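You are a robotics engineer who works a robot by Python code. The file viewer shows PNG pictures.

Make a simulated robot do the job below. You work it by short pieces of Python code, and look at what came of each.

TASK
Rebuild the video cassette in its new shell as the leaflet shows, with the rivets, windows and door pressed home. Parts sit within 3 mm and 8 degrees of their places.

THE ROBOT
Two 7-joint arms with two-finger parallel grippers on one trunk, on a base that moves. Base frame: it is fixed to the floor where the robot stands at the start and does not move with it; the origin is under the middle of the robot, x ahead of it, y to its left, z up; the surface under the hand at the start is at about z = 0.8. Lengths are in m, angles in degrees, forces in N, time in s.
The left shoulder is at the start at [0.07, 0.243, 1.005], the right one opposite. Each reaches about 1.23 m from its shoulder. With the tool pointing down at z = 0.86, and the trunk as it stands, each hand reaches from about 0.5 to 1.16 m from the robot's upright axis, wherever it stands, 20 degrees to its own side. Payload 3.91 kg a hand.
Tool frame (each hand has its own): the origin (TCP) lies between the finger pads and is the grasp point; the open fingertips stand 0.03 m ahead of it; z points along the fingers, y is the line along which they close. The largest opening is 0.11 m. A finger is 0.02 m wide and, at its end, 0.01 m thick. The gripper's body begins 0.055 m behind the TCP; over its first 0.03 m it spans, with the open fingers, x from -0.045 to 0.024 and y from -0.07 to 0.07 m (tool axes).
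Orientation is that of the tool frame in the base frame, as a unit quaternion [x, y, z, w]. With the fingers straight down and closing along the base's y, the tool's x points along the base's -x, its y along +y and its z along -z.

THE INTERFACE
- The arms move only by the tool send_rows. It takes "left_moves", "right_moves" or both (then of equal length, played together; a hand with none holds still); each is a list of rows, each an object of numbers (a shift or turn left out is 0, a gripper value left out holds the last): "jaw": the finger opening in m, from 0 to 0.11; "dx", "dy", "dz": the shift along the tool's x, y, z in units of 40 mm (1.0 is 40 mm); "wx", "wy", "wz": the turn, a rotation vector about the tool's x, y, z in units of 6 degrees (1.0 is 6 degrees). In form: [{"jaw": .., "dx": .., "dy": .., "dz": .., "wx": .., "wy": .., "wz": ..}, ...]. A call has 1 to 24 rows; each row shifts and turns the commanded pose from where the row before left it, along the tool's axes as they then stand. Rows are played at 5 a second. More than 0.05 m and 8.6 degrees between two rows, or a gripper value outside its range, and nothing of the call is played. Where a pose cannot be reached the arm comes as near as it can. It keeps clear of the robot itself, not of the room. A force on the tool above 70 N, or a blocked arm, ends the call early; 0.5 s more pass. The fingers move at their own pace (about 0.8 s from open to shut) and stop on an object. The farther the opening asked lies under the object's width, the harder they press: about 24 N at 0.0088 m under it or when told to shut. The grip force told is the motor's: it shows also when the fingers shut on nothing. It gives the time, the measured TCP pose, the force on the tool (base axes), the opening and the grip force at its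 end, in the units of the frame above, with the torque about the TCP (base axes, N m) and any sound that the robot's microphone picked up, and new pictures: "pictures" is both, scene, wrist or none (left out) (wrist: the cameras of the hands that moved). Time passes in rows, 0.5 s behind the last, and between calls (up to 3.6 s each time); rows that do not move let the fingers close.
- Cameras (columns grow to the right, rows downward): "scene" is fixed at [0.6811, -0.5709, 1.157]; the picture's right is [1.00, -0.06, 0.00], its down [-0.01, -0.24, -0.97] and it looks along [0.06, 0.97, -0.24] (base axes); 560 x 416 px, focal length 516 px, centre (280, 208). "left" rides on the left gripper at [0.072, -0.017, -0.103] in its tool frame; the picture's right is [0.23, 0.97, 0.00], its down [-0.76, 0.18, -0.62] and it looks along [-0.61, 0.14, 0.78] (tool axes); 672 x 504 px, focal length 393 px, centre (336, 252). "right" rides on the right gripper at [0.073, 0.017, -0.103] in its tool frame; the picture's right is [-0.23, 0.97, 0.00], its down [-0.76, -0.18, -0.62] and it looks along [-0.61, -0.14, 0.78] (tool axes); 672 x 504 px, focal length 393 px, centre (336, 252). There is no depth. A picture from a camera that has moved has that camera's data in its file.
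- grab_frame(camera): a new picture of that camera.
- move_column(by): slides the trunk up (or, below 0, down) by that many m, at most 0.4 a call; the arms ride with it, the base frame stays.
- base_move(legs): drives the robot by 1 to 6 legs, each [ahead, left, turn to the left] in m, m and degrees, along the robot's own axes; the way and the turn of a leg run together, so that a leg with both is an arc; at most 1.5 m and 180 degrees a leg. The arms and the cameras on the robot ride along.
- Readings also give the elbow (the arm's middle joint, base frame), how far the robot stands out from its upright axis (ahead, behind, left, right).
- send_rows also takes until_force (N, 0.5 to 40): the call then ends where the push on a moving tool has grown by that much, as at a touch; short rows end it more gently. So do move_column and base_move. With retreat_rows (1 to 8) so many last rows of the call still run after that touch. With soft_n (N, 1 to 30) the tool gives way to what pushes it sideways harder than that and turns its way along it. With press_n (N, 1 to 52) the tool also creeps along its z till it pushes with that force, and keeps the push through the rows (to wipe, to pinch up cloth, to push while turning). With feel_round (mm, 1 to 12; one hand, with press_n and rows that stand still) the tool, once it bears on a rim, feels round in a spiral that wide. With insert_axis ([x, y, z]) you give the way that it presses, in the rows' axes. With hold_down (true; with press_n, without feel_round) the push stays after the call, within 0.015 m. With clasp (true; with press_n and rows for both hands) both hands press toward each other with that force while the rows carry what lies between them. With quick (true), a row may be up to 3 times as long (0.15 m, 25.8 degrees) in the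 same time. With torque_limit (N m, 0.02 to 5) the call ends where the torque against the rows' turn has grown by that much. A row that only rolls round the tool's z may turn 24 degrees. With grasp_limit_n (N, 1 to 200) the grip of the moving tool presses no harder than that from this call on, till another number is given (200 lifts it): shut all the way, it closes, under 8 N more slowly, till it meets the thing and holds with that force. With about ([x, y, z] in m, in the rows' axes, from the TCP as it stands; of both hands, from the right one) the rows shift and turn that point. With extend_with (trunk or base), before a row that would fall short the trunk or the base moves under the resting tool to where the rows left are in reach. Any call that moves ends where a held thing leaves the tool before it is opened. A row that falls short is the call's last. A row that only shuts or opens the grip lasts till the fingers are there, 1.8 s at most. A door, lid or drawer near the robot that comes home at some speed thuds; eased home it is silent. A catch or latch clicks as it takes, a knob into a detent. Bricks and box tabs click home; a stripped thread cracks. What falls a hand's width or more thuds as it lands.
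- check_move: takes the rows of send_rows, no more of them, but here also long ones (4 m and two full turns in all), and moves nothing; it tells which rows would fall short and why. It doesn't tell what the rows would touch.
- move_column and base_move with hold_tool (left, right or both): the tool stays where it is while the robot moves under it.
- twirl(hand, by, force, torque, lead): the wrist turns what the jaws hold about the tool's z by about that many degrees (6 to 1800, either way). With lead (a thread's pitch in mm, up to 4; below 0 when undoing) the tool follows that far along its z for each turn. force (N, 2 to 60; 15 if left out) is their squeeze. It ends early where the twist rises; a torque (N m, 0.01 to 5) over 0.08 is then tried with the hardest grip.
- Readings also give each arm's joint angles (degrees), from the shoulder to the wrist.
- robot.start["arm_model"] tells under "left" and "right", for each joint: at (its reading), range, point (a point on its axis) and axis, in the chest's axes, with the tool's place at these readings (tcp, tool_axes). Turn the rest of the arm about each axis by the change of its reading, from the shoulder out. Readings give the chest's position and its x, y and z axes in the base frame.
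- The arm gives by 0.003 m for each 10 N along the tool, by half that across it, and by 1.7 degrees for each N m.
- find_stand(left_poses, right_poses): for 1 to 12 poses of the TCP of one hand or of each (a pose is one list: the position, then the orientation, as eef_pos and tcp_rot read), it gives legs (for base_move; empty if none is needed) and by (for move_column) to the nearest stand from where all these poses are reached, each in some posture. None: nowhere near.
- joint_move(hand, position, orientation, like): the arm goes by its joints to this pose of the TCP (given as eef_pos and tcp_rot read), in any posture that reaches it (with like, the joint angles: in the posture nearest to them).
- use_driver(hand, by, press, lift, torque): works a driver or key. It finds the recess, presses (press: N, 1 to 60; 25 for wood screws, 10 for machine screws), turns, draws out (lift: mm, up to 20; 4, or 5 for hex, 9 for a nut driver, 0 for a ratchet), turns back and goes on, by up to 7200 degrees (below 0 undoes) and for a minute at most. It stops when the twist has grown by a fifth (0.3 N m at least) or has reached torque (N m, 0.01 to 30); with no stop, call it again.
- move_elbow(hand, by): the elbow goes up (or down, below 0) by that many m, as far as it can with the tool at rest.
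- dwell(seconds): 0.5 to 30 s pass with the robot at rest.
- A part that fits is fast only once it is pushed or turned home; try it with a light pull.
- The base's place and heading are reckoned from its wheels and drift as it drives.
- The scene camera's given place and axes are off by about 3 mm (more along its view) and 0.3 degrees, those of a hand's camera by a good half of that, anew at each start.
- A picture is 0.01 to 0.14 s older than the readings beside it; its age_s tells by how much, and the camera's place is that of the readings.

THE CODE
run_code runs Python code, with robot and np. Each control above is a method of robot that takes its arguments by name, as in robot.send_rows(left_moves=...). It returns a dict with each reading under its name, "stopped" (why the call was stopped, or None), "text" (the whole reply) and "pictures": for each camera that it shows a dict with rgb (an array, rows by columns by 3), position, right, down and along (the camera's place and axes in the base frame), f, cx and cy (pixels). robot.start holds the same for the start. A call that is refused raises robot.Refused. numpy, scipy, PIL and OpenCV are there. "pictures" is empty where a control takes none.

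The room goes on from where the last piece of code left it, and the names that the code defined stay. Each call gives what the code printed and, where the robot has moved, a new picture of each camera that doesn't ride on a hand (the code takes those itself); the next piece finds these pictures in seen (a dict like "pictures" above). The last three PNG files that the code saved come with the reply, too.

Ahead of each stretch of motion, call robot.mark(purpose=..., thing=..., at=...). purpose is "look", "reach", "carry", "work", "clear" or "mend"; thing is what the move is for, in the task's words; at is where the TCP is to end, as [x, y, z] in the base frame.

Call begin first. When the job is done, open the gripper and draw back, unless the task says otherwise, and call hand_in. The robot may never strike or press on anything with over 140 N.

Request:
begin()

```text
The code runs in /workdir/runs/start0.
time: 0.0
left_eef_pos: [0.5058, 0.7001, 1.0209]
left_tcp_rot: [0.0, 1.0, -0.001, 0.0]
left_ft_force: [-0.3, -0.3, 0.4]
left_wrist_torque: [-0.02, -0.01, 0.01]
left_grip_width: 0.1098
left_gripper_force: 0.1
left_joint angles: [-58.1, 84.5, 85.0, 110.1, 96.4, -115.8, 16.1]
left_elbow: [0.0585, 0.7818, 0.9955]
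right_eef_pos: [0.6377, 0.0604, 1.0838]
right_tcp_rot: [0.0, 1.0, -0.002, -0.001]
right_ft_force: [-0.1, 0.3, 1.2]
right_wrist_torque: [-0.05, -0.01, 0.01]
right_grip_width: 0.1094
right_gripper_force: 0.0
right_joint angles: [94.0, 19.6, -63.7, 105.4, -78.5, 115.2, -90.8]
right_elbow: [0.5893, -0.3941, 1.0582]
trunk travel left (down, up): [-0.45, 0.49]
robot x, y, heading: [0.001, 0.0015, 0.0]
stands out: [0.703, 0.27, 0.862, 0.473]
chest position: [0.0079, 0.0036, 1.0041]
chest axes: [[1.0, 0.0, -0.0074], [0.0, 1.0, -0.0045], [0.0074, 0.0045, 1.0]]
at 0 s; pictures: scene
```

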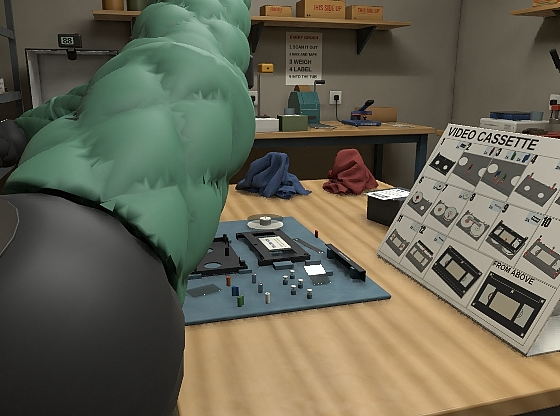

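```python
from PIL import Image
import json
print(robot.start.keys())
print(robot.start["arm_model"])
pics={}
for c in ['scene','left','right']:
    r=robot.grab_frame(camera=c)
    print(r['text'])
    p=r['pictures'][c]
    pics[c]=p
    print({k:v for k,v in p.items() if k!='rgb'})
    Image.fromarray(p['rgb']).resize((p['rgb'].shape[1]*2,p['rgb'].shape[0]*2),Image.LANCZOS).save(f'{c}0.png')
```

```text
dict_keys(['stopped', 'text', 'time', 'left_eef_pos', 'left_tcp_rot', 'left_ft_force', 'left_wrist_torque', 'left_grip_width', 'left_gripper_force', 'left_joint angles', 'left_elbow', 'right_eef_pos', 'right_tcp_rot', 'right_ft_force', 'right_wrist_torque', 'right_grip_width', 'right_gripper_force', 'right_joint angles', 'right_elbow', 'trunk travel left (down, up)', 'robot x, y, heading', 'stands out', 'chest position', 'chest axes', 'pictures', 'arm_model'])
{'left': {'at': [-58.11, 84.46, 84.96, 110.09, 96.44, -115.76, 16.08], 'range': [[-66.0, 170.0], [-23.0, 147.0], [-147.0, 147.0], [2.0, 144.0], [-164.0, 164.0], [-115.0, 115.0], [-172.0, 172.0]], 'point': [[0.0626, 0.1514, 0.0019], [0.0626, 0.238, 0.0023], [0.0493, 0.3995, -0.0054], [0.0513, 0.7799, -0.0063], [0.197, 0.7753, 0.0689], [0.4886, 0.6892, 0.2198], [0.4894, 0.6897, 0.1648]], 'axis': [[0.0, -1.0, -0.0045], [0.5345, 0.0038, -0.8452], [0.0816, -0.9956, 0.0471], [0.4585, -0.0045, -0.8887], [-0.8591, 0.2536, -0.4445], [-0.2774, -0.9607, -0.012], [-0.014, -0.0084, 0.9999]], 'slides': [False, False, False, False, False, False, False], 'tcp': [0.4913, 0.6908, 0.0298], 'tool_axes': [[-0.9999, 0.0005, -0.014], [0.0004, 1.0, 0.0084], [0.014, 0.0084, -0.9999]]}, 'right': {'at': [94.02, 19.58, -63.72, 105.4, -78.49, 115.19, -90.78], 'range': [[-66.0, 170.0], [-23.0, 147.0], [-147.0, 147.0], [2.0, 144.0], [-164.0,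 164.0], [-115.0, 115.0], [-172.0, 172.0]], 'point': [[0.0626, -0.1604, 0.0005], [0.0626, -0.247, 0.0001], [0.215, -0.3014, 0.0117], [0.5804, -0.3971, 0.0562], [0.6176, -0.2568, 0.1325], [0.6197, 0.0492, 0.2794], [0.6205, 0.0496, 0.2244]], 'axis': [[0.0, -1.0, -0.0045], [0.0775, 0.0045, -0.997], [0.9393, -0.3355, 0.0715], [-0.2174, -0.4212, 0.8805], [0.0062, 0.9015, 0.4327], [-0.9998, 0.0135, -0.0138], [0.0139, 0.0077, -0.9999]], 'slides': [False, False, False, False, False, False, False], 'tcp': [0.6224, 0.0507, 0.0894], 'tool_axes': [[-0.9999, 0.0, -0.0139], [-0.0001, 1.0, 0.0077], [0.0139, 0.0077, -0.9999]]}}
taken
{'position': array([ 0.6811, -0.5709,  1.157 ]), 'right': array([ 0.9982, -0.0591,  0.    ]), 'down': array([-0.0143, -0.2421, -0.9701]), 'along': array([ 0.0574,  0.9684, -0.2425]), 'f': 515.6, 'cx': 280.0, 'cy': 208.0, 'age_s': 0.125}
taken
{'position': array([0.4354, 0.6837, 1.124 ]), 'right': array([-2.270e-01,  9.739e-01, -3.000e-04]), 'down': array([0.7634, 0.1783, 0.6208]), 'along': array([ 0.6046,  0.1407, -0.7839]), 'f': 392.6, 'cx': 336.0, 'cy': 252.0, 'age_s': 0.101}
taken
{'position': array([0.5662, 0.0767, 1.1855]), 'right': array([ 2.270e-01,  9.739e-01, -5.000e-04]), 'down': array([ 0.7626, -0.1775,  0.622 ]), 'along': array([ 0.6057, -0.1416, -0.783 ]), 'f': 392.6, 'cx': 336.0, 'cy': 252.0, 'age_s': 0.105}
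at 0 s; pictures: scene0.png, left0.png, right0.png
```

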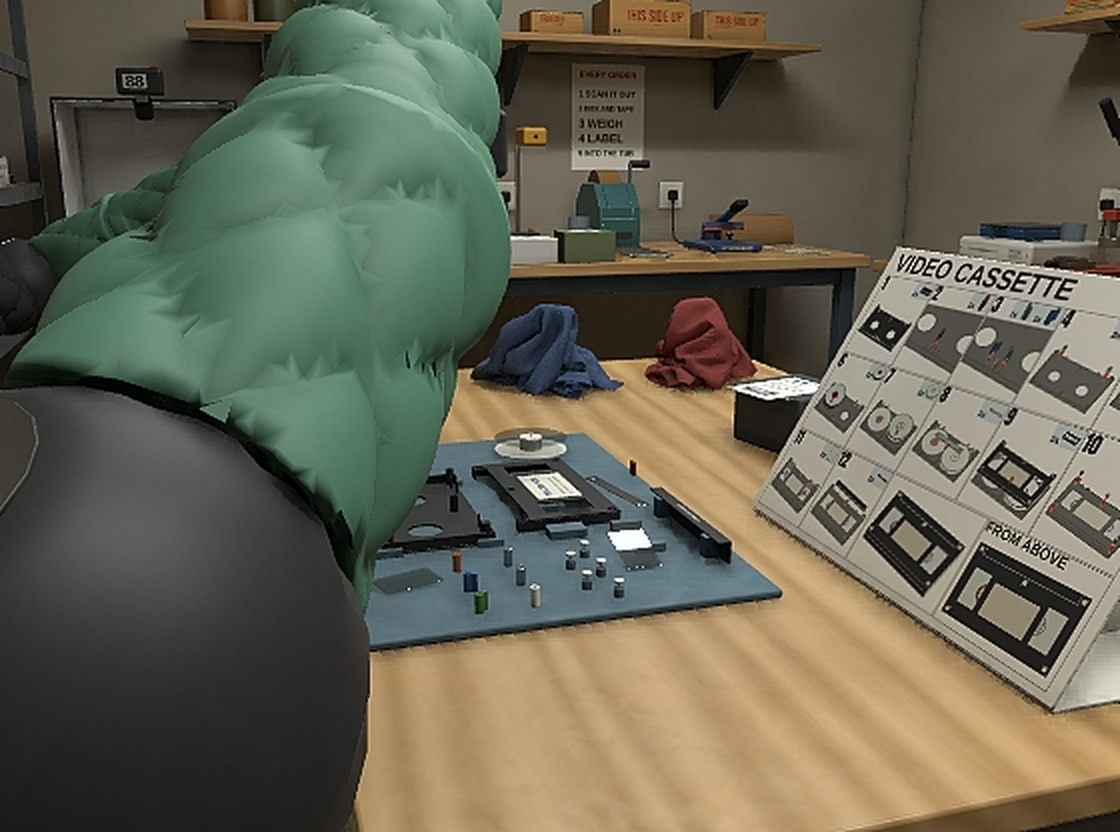

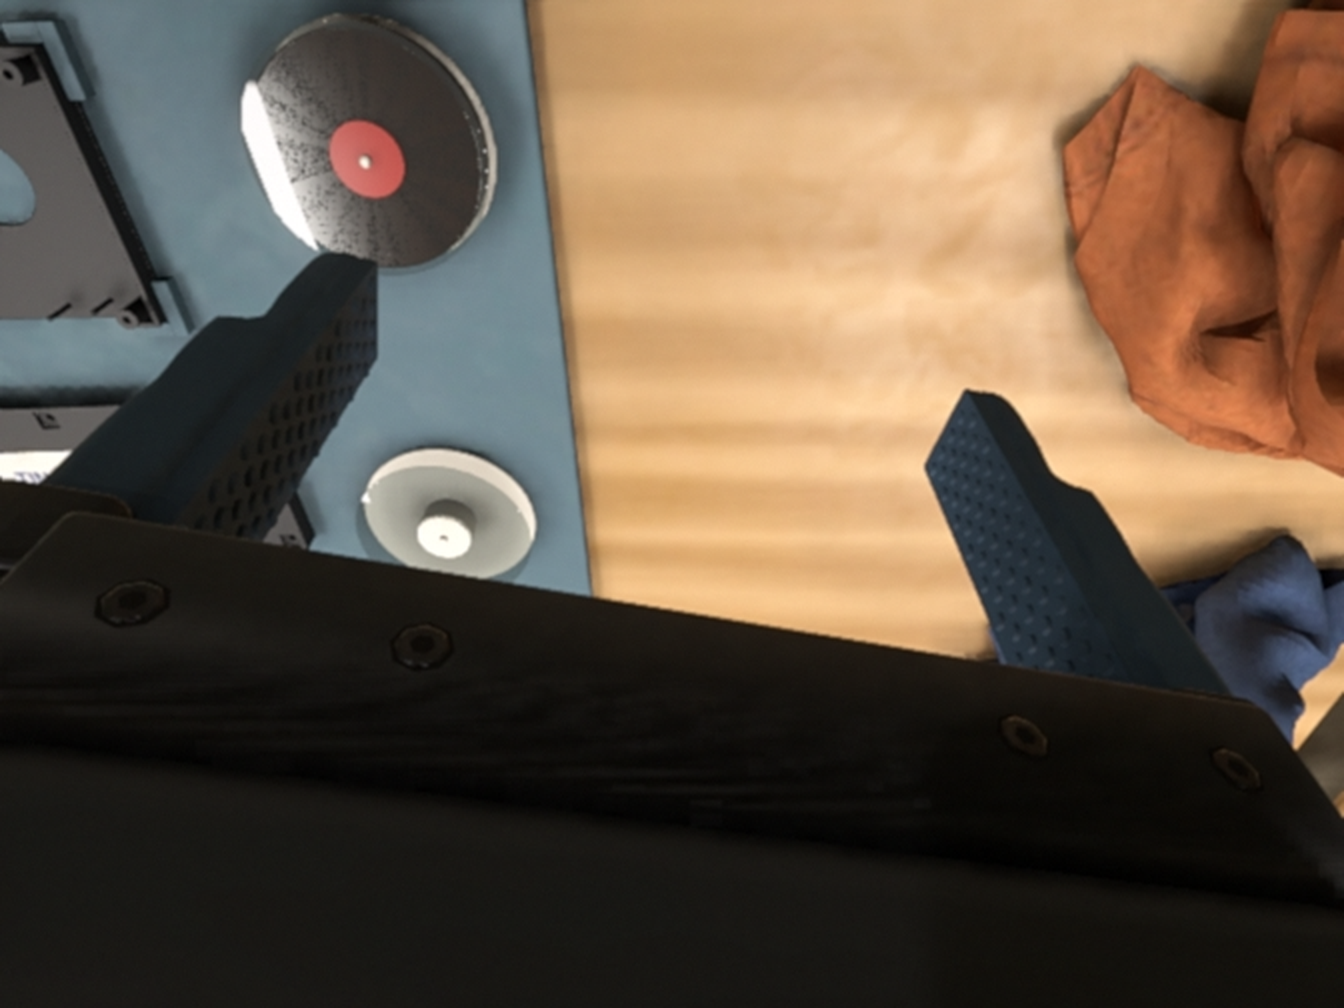

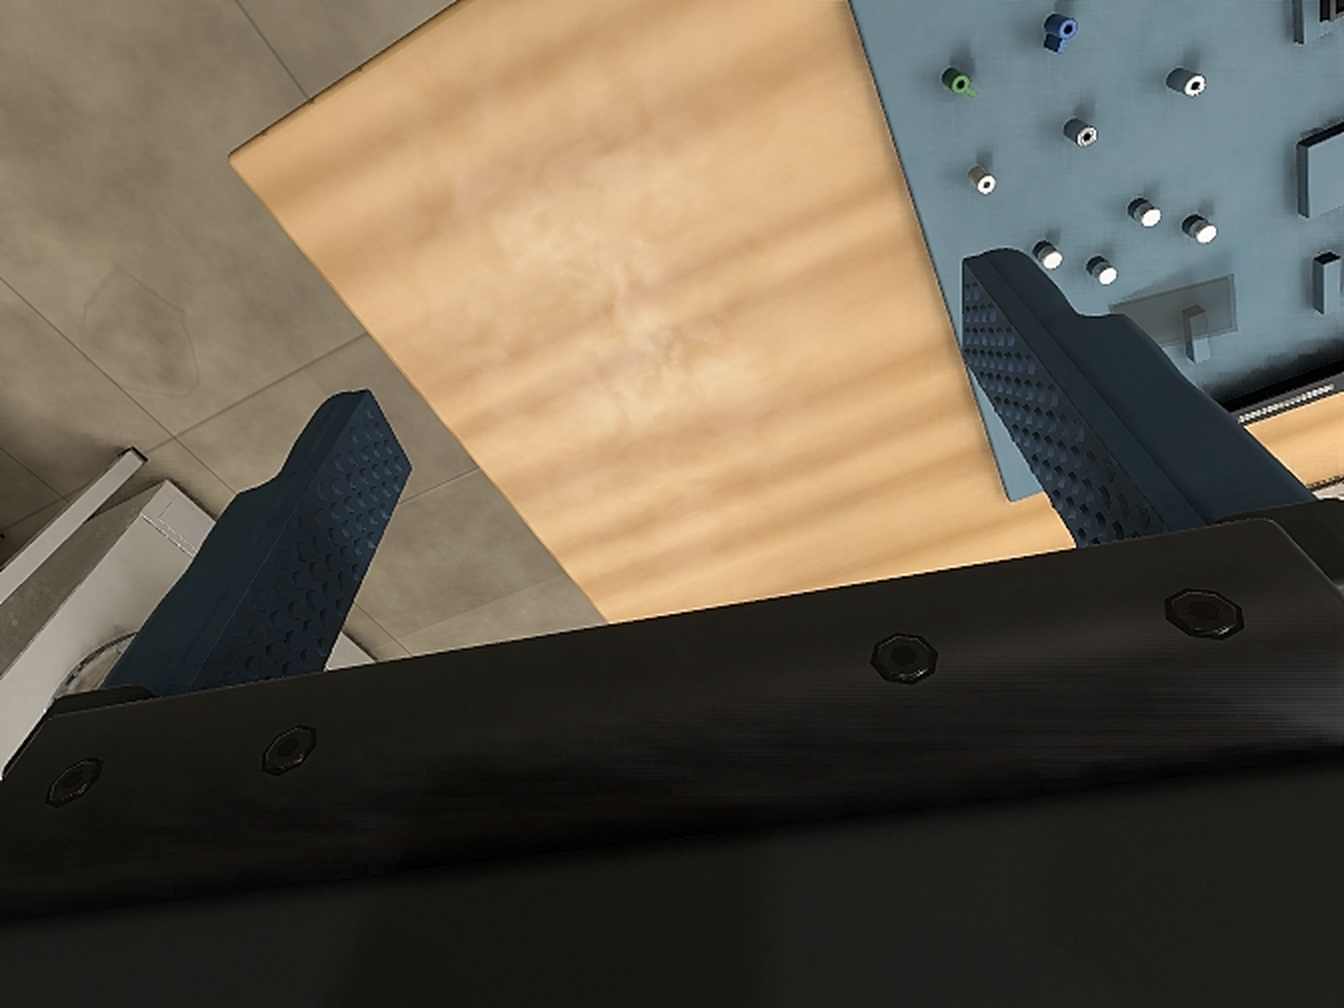

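```python
import cv2
def avg(c,n=6):
    ims=[]
    for i in range(n):
        p=robot.grab_frame(camera=c)['pictures'][c]
        ims.append(p['rgb'].astype(np.float32))
    p=dict(p); p['rgb']=np.clip(np.mean(ims,0),0,255).astype(np.uint8)
    p['std']=float(np.mean(np.std(ims,0)))
    return p
def crop(p,box,s,name):
    rgb=p['rgb'] if isinstance(p,dict) else p
    im=Image.fromarray(rgb).crop(box)
    im=im.resize((int(im.width*s),int(im.height*s)),Image.BICUBIC); im.save(name)
S0=avg('scene',8); print(S0['std'])
crop(S0,(370,115,560,365),5,'a.png')
crop(S0,(170,195,400,335),6,'b.png')
```

```text
0.688053548336029
at 0 s; pictures: a.png, b.png
```

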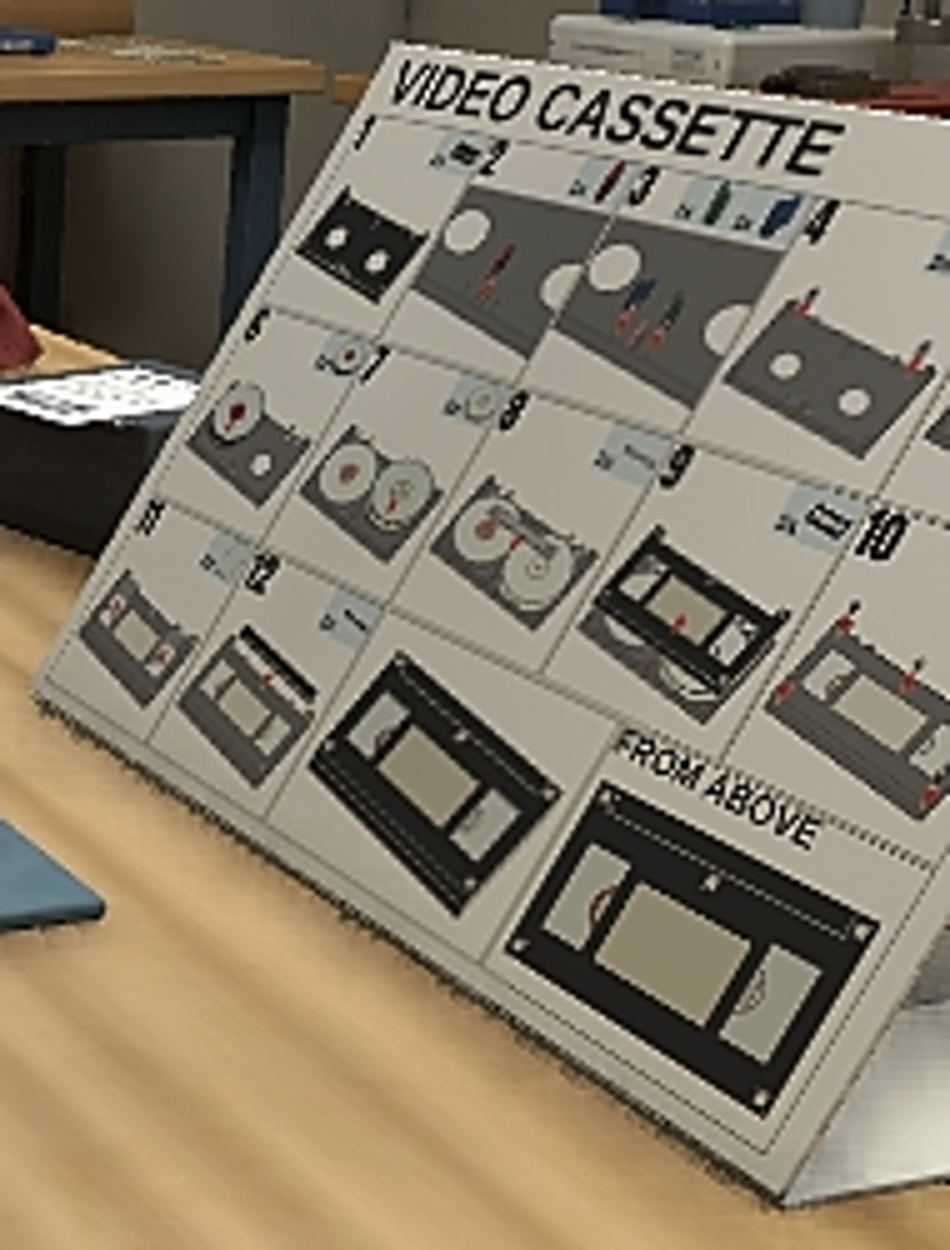

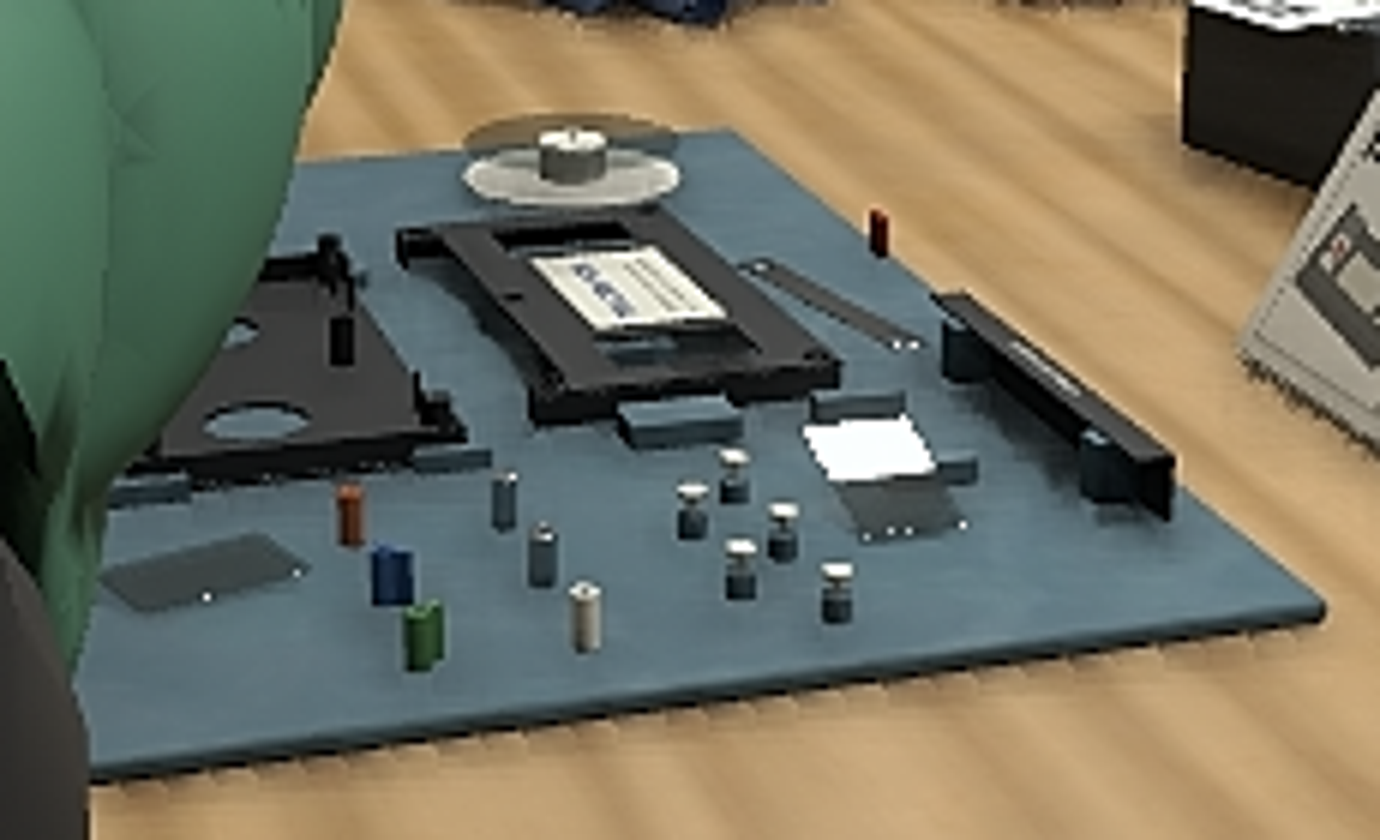

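```python
from scipy.spatial.transform import Rotation as R
def ray(p,u,v):
    d=np.array(p['along'])+np.array(p['right'])*(u-p['cx'])/p['f']+np.array(p['down'])*(v-p['cy'])/p['f']
    return np.array(p['position']),d/np.linalg.norm(d)
def hit(p,u,v,z):
    o,d=ray(p,u,v); return o+d*(z-o[2])/d[2]
def proj(p,X):
    X=np.atleast_2d(X)-np.array(p['position'])
    z=X@np.array(p['along'])
    return np.stack([p['cx']+p['f']*(X@np.array(p['right']))/z,p['cy']+p['f']*(X@np.array(p['down']))/z],-1)
def tri(obs):
    A=np.zeros((3,3));b=np.zeros(3)
    for p,u,v in obs:
        o,d=ray(p,u,v);M=np.eye(3)-np.outer(d,d);A+=M;b+=M@o
    X=np.linalg.solve(A,b)
    return X,[np.round(proj(p,X)[0]-[u,v],1) for p,u,v in obs]
np.set_printoptions(precision=4,suppress=True,linewidth=160)
for n,(u,v) in dict(lf1=(377,254),lf2=(527,356),matFR=(391,297),matFL=(292,217),matN=(185,323),white=(267.5,303),green=(240,306),low1=(248,268),low2=(229,240),red=(316.5,237.5)).items():
    print(n,hit(S0,u,v,0.8))
print(tri([(S0,170+585/6,195+590/6),(pics['right'],986/2,184/2)]))
print(tri([(S0,170+1325/6,195+606/6),(pics['right'],1010/2,501/2)]))
print(tri([(S0,170+573/6,195+132/6),(pics['left'],443/2,538/2)]))
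o,d=ray(S0,448,123.5); print(o,d)
for t in [0.85,0.9,0.95,1.0]: print(o+t*d)
```

```text
lf1 [0.9457 0.4443 0.8   ]
lf2 [1.0453 0.0257 0.8   ]
matFR [0.9161 0.2249 0.8   ]
matFL [0.7917 0.754  0.8   ]
matN [0.5802 0.149  0.8   ]
white [0.707  0.2132 0.8   ]
green [0.6621 0.2043 0.8   ]
low1 [0.6749 0.3773 0.8   ]
low2 [0.6313 0.5604 0.8   ]
red [0.8335 0.5676 0.8   ]
(array([0.7033, 0.1885, 0.8264]), [array([-1.8,  0.9]), array([0.9, 3.7])])
(array([0.9098, 0.2126, 0.805 ]), [array([-1.4,  1.3]), array([0.8, 2.5])])
(array([0.714 , 0.6314, 0.8309]), [array([-1.3,  1.3]), array([-0.2,  4.5])])
[ 0.6811 -0.5709  1.157 ] [ 0.3617  0.929  -0.0785]
[0.9885 0.2187 1.0903]
[1.0066 0.2652 1.0864]
[1.0247 0.3116 1.0825]
[1.0428 0.3581 1.0785]
at 0 s; pictures: none, as the robot has not moved
```

```python
BL=hit(S0,377,254,0.8);BR=hit(S0,527,356,0.8)
e=(BR-BL)/np.linalg.norm(BR-BL)
o,d=ray(S0,448,123.5); t=((BL-o)@e)/(d@e); TL=o+t*d
up=(TL-BL); H=np.linalg.norm(up); up/=H; W=np.linalg.norm(BR-BL)
nrm=np.cross(e,up); print(TL,W,H,up,nrm)
LF=dict(BL=BL,e=e,up=up,W=W,H=H,n=nrm)
ST={}
def upd(r):
    global last
    last=r
    for h in ['left','right']:
        if h+'_eef_pos' in r:
            ST[h]=(np.array(r[h+'_eef_pos']),R.from_quat(r[h+'_tcp_rot']))
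upd(robot.start)
R0=R.from_quat([0,1,0,0])
CMD={h:(ST[h][0].copy(),R0) for h in ST}
CAMT={}
for h in ['left','right']:
    p=pics[h]; P,Q=ST[h]
    Rc=np.array([p['right'],p['down'],p['along']]).T
    CAMT[h]=(Q.inv().apply(np.array(p['position'])-P),Q.inv().as_matrix()@Rc)
    print(CAMT[h])
def camat(h,P,Q):
    t,M=CAMT[h]; A=Q.as_matrix()@M
    return dict(position=P+Q.apply(t),right=A[:,0],down=A[:,1],along=A[:,2],f=392.6,cx=336,cy=252)
def ori(yaw,pitch=0,roll=0):
    # yaw about base z, pitch>0 leans fingers forward (toward -tool x)
    return R.from_euler('z',yaw,degrees=True)*R0*R.from_euler('y',-pitch,degrees=True)*R.from_euler('x',roll,degrees=True)
print(ori(0,45).as_matrix())
def rows_from(poses,start,jaws=None):
    P,Q=start; rows=[]
    for i,(p,q) in enumerate(poses):
        d=Q.inv().apply(p-P)/0.04; w=np.degrees((Q.inv()*q).as_rotvec())/6
        r=dict(dx=float(d[0]),dy=float(d[1]),dz=float(d[2]),wx=float(w[0]),wy=float(w[1]),wz=float(w[2]))
        if jaws is not None and jaws[i] is not None: r['jaw']=float(jaws[i])
        rows.append(r);P,Q=p,q
    return rows
corn=np.array([BL,BR,BR+up*H,TL])
for yaw,pitch,P in [(25,45,(0.88,0.20,1.06)),(25,45,(0.85,0.20,1.08)),(25,42,(0.85,0.22,1.08))]:
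    c=camat('right',np.array(P),ori(yaw,pitch)); print(proj(c,corn).round(0).tolist())
```

```text
[1.0897 0.4785 1.0684] 0.4302520936817952 0.3064555949243676 [0.4697 0.1117 0.8757] [-0.8519 -0.2027  0.4828]
(array([ 0.0704, -0.0166, -0.1031]), array([[ 0.227 , -0.7634, -0.6046],
       [ 0.9739,  0.1771,  0.1423],
       [-0.0016, -0.6212,  0.7836]]))
(array([ 0.0717,  0.0159, -0.1016]), array([[-0.227 , -0.7614, -0.6073],
       [ 0.9739, -0.18  , -0.1385],
       [-0.0038, -0.6228,  0.7823]]))
[[-0.7071  0.      0.7071]
 [ 0.      1.      0.    ]
 [-0.7071  0.     -0.7071]]
[[569.0, -125.0], [-39.0, -63.0], [113.0, 325.0], [540.0, 255.0]]
[[532.0, -107.0], [-15.0, -50.0], [119.0, 306.0], [515.0, 242.0]]
[[510.0, -83.0], [-26.0, -30.0], [99.0, 321.0], [504.0, 259.0]]
at 0 s; pictures: none, as the robot has not moved
```

```python
def tool_for_cam(h,target,n,downdir,dist,uv=(336,150)):
    # camera at target+dist*n, target seen at uv, picture's down along downdir
    f=-np.array(n)/np.linalg.norm(n); dn=np.array(downdir)-f*(f@downdir); dn/=np.linalg.norm(dn); rt=np.cross(dn,f)
    A=np.array([rt,dn,f]).T
    v=np.array([(uv[0]-336)/392.6,(uv[1]-252)/392.6,1]); v/=np.linalg.norm(v)
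    ax=np.cross(v,[0,0,1]); Rv=R.from_rotvec(ax/np.linalg.norm(ax)*np.arccos(v[2]))
    Ac=A@Rv.as_matrix()
    t,M=CAMT[h]; Q=R.from_matrix(Ac@M.T)
    return np.array(target)+dist*np.array(n)/np.linalg.norm(n)-Q.apply(t),Q
def interp(start,goal,n=None,vmax=0.04,wmax=7.5,ease=True):
    P0,Q0=start;P1,Q1=goal
    L=np.linalg.norm(P1-P0); rv=(Q0.inv()*Q1).as_rotvec(); A=np.degrees(np.linalg.norm(rv))
    k=1.3 if ease else 1
    if n is None: n=int(max(1,np.ceil(k*L/vmax),np.ceil(k*A/wmax)))
    s=np.arange(1,n+1)/n
    if ease: s=0.45*s+0.55*(3*s**2-2*s**3)
    return [(P0+(P1-P0)*x,Q0*R.from_rotvec(rv*x)) for x in s]
ctr=BL+e*W/2+up*H*0.62
for dist in [0.40,0.29]:
    P,Q=tool_for_cam('right',ctr,nrm,up,dist,(336,120))
    c=camat('right',P,Q); print(P,Q.as_matrix().round(2).tolist(),proj(c,corn).round(0).tolist())
    print(robot.check_move(right_moves=rows_from(interp(CMD['right'],(P,Q)),CMD['right']))['text'])
```

```text
[0.8628 0.2038 1.1314] [[-0.66, -0.39, 0.64], [-0.39, 0.91, 0.15], [-0.64, -0.15, -0.75]] [[601.0, -127.0], [71.0, -127.0], [133.0, 236.0], [539.0, 236.0]]
every row is in reach
[0.9565 0.2261 1.0783] [[-0.66, -0.39, 0.64], [-0.39, 0.91, 0.15], [-0.64, -0.15, -0.75]] [[730.0, -247.0], [-58.0, -247.0], [65.0, 275.0], [607.0, 275.0]]
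every row is in reach
at 0 s; pictures: scene
```

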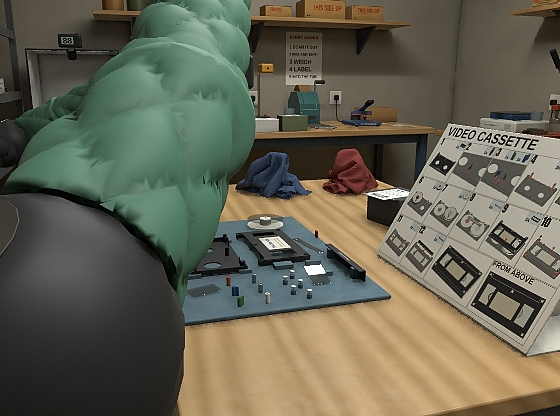

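```python
LOG=[]
def show(r,h='right'):
    print('t',r['time'],'stopped',r['stopped'],'pos',r[h+'_eef_pos'],'rot',r[h+'_tcp_rot'],'F',r[h+'_ft_force'],'T',r[h+'_wrist_torque'],'w',r[h+'_grip_width'],'gf',r[h+'_gripper_force'])
    extra=[l for l in r['text'].split('\n') if not any(l.startswith(k) for k in ['time','left_','right_','trunk travel','robot x','stands out','chest'])]
    if extra: print('   ',extra)
def play(h,poses,jaws=None,quiet=False,**kw):
    rows=rows_from(poses,CMD[h],jaws)
    r=robot.send_rows(**{h+'_moves':rows},**kw)
    upd(r)
    if r['stopped'] or any(k in kw for k in ['press_n','soft_n','feel_round']): CMD[h]=(ST[h][0].copy(),ST[h][1])
    else: CMD[h]=poses[-1]
    if not quiet: show(r,h)
    LOG.append(r['text'])
    return r
def go(h,P,Q=None,jaw=None,n=None,**kw):
    if Q is None: Q=CMD[h][1]
    poses=interp(CMD[h],(np.array(P,float),Q),n)
    return play(h,poses,[jaw]*len(poses),**kw)
PICS={}
def snap(name,h='right',n=3):
    p=avg(h,n); p['tcp']=ST[h] if h in ST else None; p['cmd']=CMD.get(h); p['hand']=h
    PICS[name]=p; return p
def view(p,name='v.png',s=2,rot=True,box=None):
    im=Image.fromarray(p['rgb'])
    if box: im=im.crop(box)
    im=im.resize((int(im.width*s),int(im.height*s)),Image.BICUBIC)
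    if rot: im=im.rotate(180)
    im.save(name)
ctr=BL+e*W/2+up*H*0.58
P,Q=tool_for_cam('right',ctr,nrm,up,0.36,(336,140))
print(P,proj(camat('right',P,Q),corn).round(0).tolist())
robot.mark(purpose='look',thing='leaflet',at=P.tolist())
r=go('right',P,Q)
print(r['text'])
p=snap('leafA'); view(p,'a.png',2.4,box=(0,0,672,340))
```

```text
[0.8897 0.2102 1.0957] [[620.0, -104.0], [52.0, -104.0], [115.0, 278.0], [557.0, 278.0]]
t 3.1 stopped None pos [0.8893, 0.2083, 1.0967] rot [-0.215, 0.92, -0.003, 0.328] F [-0.1, 0.2, -0.3] T [0.01, -0.04, 0.0] w 0.1094 gf 0.1
    ["right joints allow a turn about the tool's z of: [330.0, -40.0]"]
time: 3.1
left_eef_pos: [0.5058, 0.7003, 1.0209]
left_tcp_rot: [0.0, 1.0, -0.002, -0.001]
left_ft_force: [-0.1, -0.1, -0.5]
left_wrist_torque: [-0.01, -0.02, 0.02]
left_grip_width: 0.1098
left_gripper_force: 0.2
left_joint angles: [-58.1, 84.5, 85.0, 110.2, 96.5, -115.9, 16.2]
left_elbow: [0.061, 0.7847, 0.9947]
right_eef_pos: [0.8893, 0.2083, 1.0967]
right_tcp_rot: [-0.215, 0.92, -0.003, 0.328]
right_ft_force: [-0.1, 0.2, -0.3]
right_wrist_torque: [0.01, -0.04, 0.0]
right_grip_width: 0.1094
right_gripper_force: 0.1
right_joint angles: [106.2, 8.3, -85.2, 79.6, -108.9, 79.8, -133.0]
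right_elbow: [0.5864, -0.2848, 1.159]
right joints allow a turn about the tool's z of: [330.0, -40.0]
trunk travel left (down, up): [-0.45, 0.49]
robot x, y, heading: [0.001, 0.0015, 0.0]
stands out: [0.939, 0.27, 0.863, 0.357]
chest position: [0.0088, 0.0056, 1.004]
chest axes: [[1.0, 0.0, -0.0079], [-0.0001, 1.0, -0.0054], [0.0079, 0.0054, 1.0]]
at 3 s; pictures: scene, a.png
```

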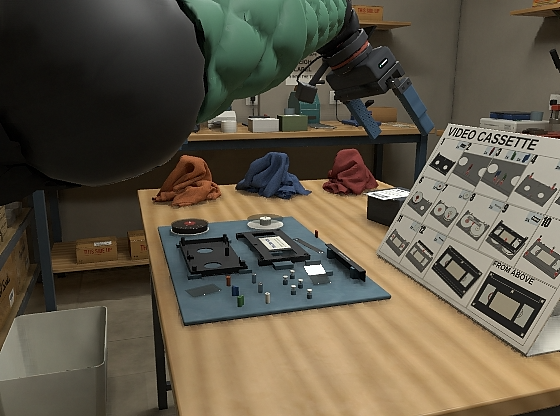

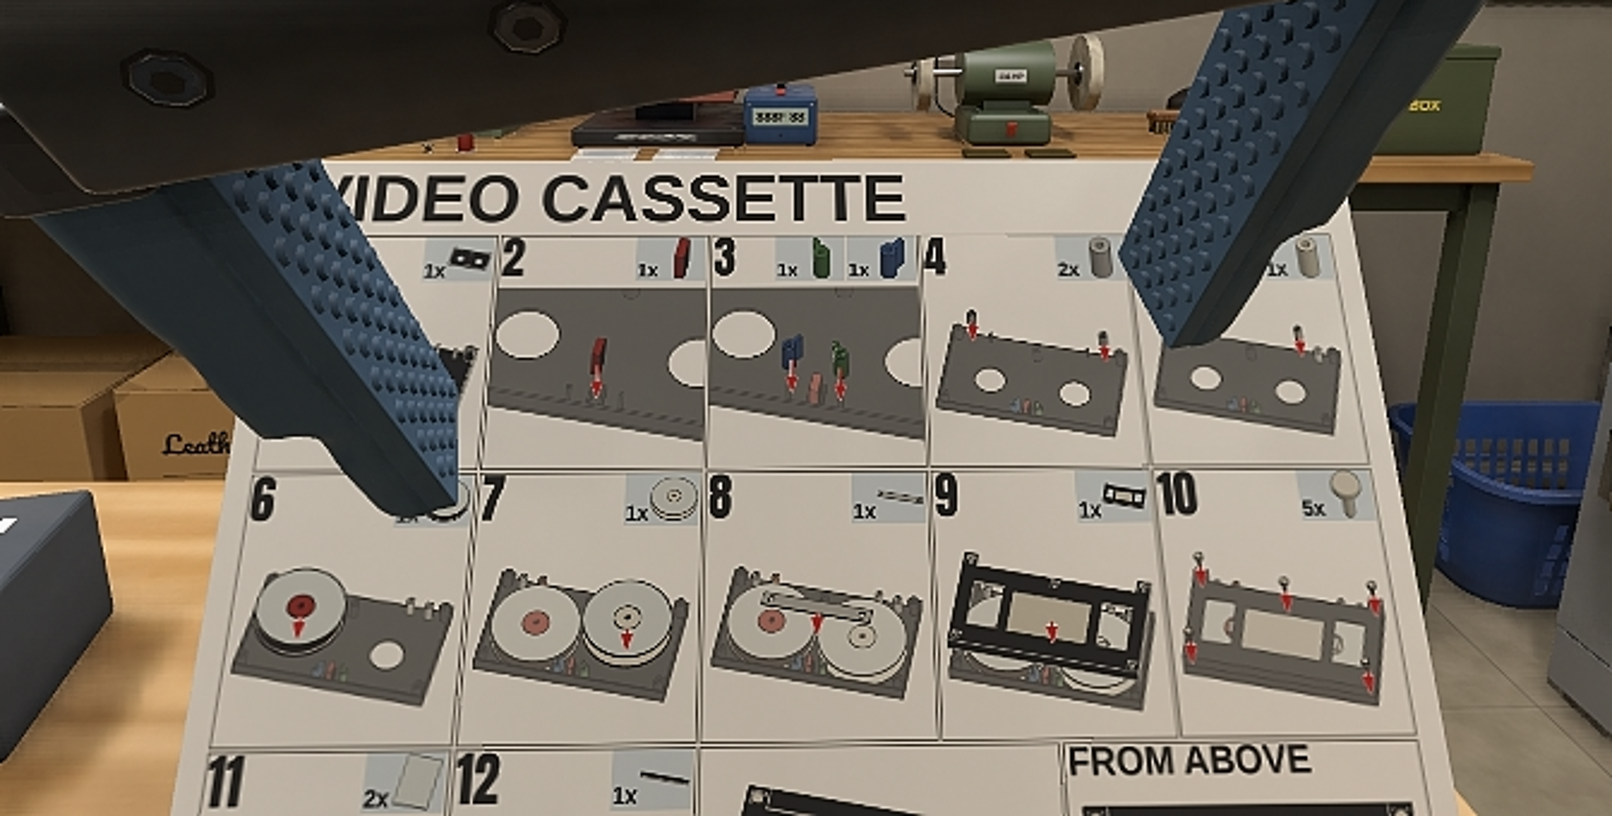

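```python
S1=avg('scene',8); PICS['S1']=S1
crop(S1,(150,200,400,335),6,'b.png')
p=snap('leafA',n=8)
view(p,'a.png',7,box=(280,140,480,245))
view(p,'c.png',7,box=(90,140,295,245))
```

```text
at 3 s; pictures: b.png, a.png, c.png
```

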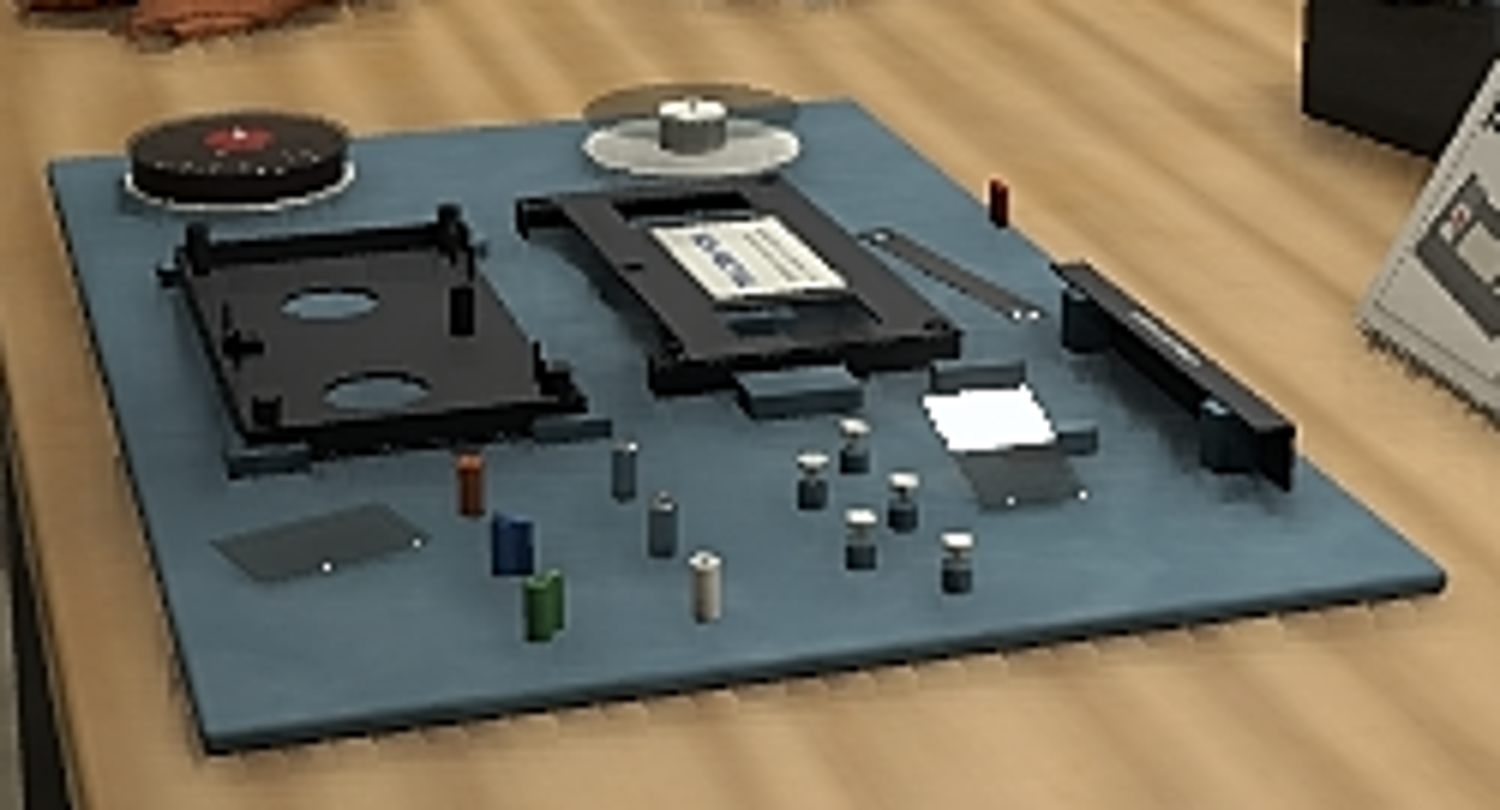

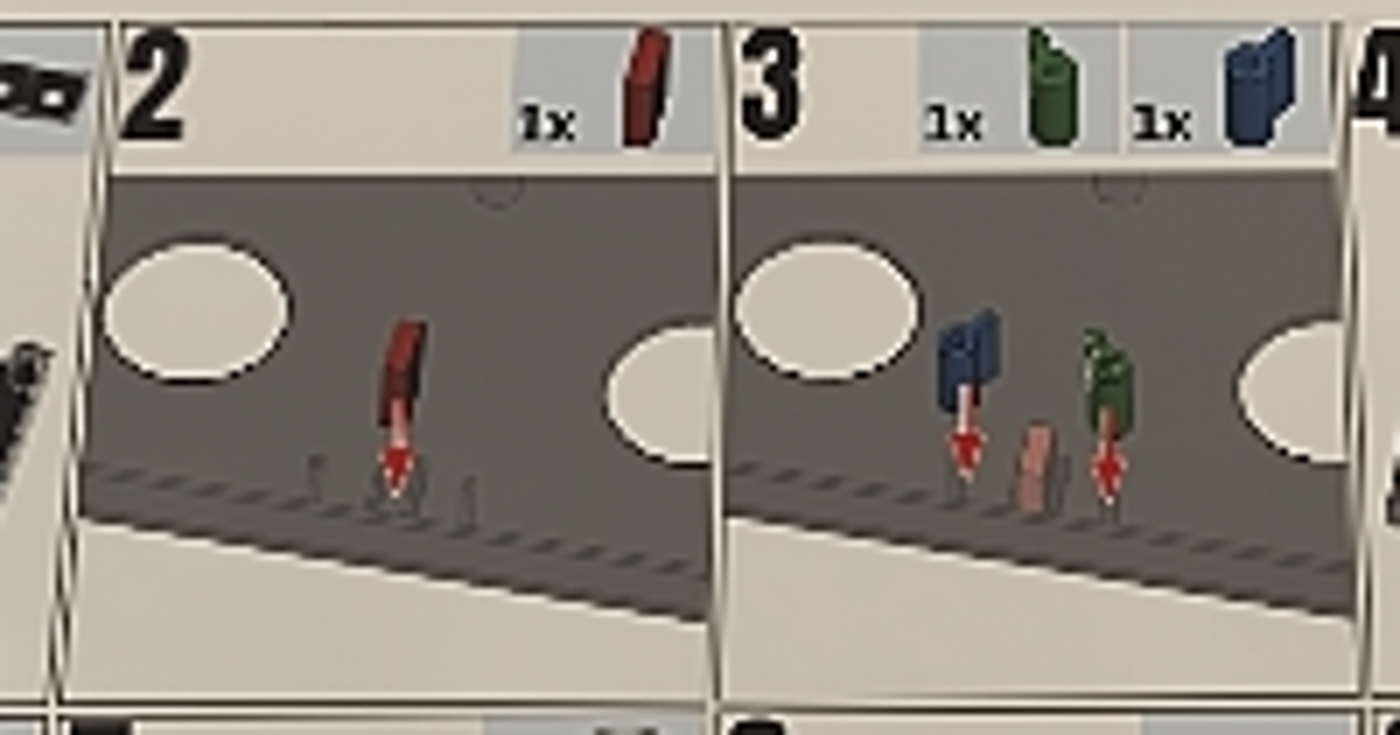

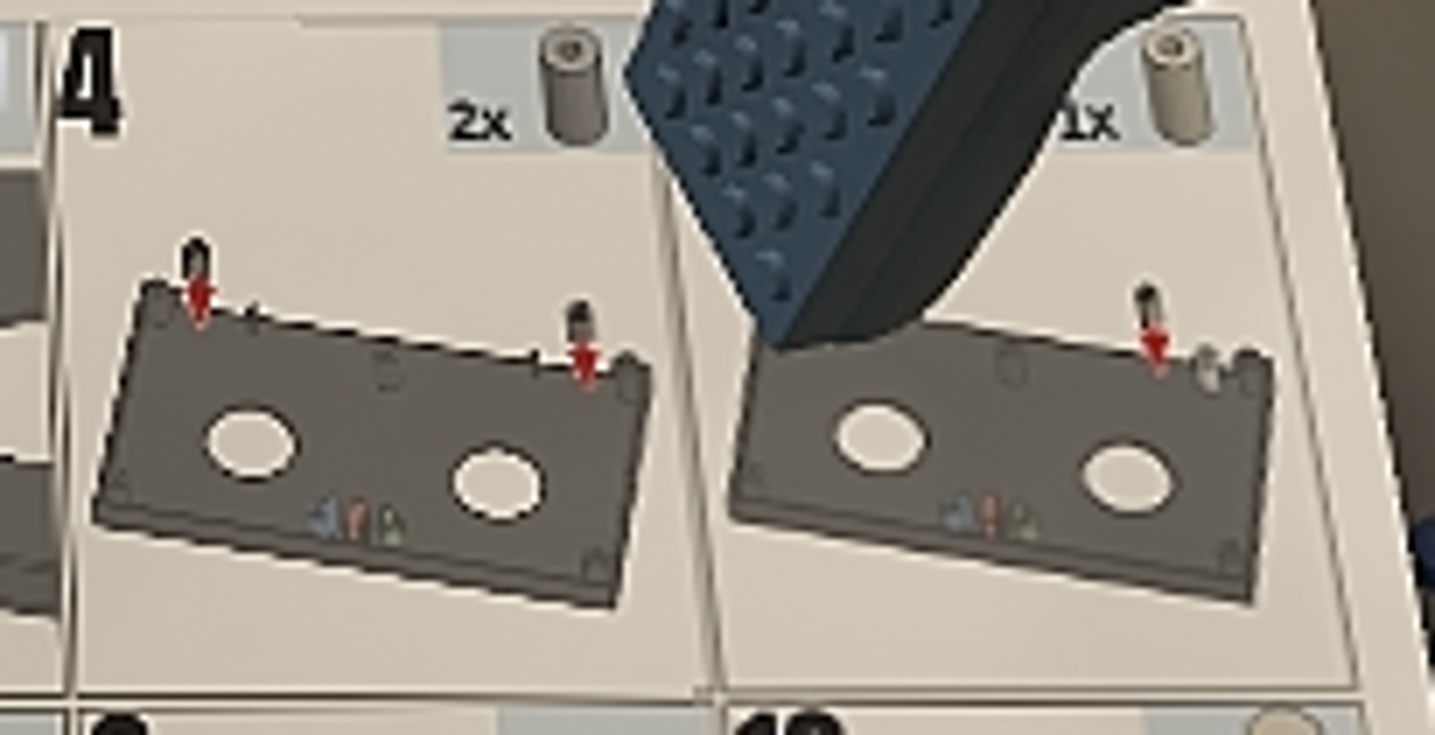

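```python
view(p,'a.png',7,box=(375,25,595,150))
view(p,'c.png',7,box=(70,25,290,150))
view(p,'b.png',7,box=(270,25,400,150))
```

```text
at 3 s; pictures: a.png, c.png, b.png
```

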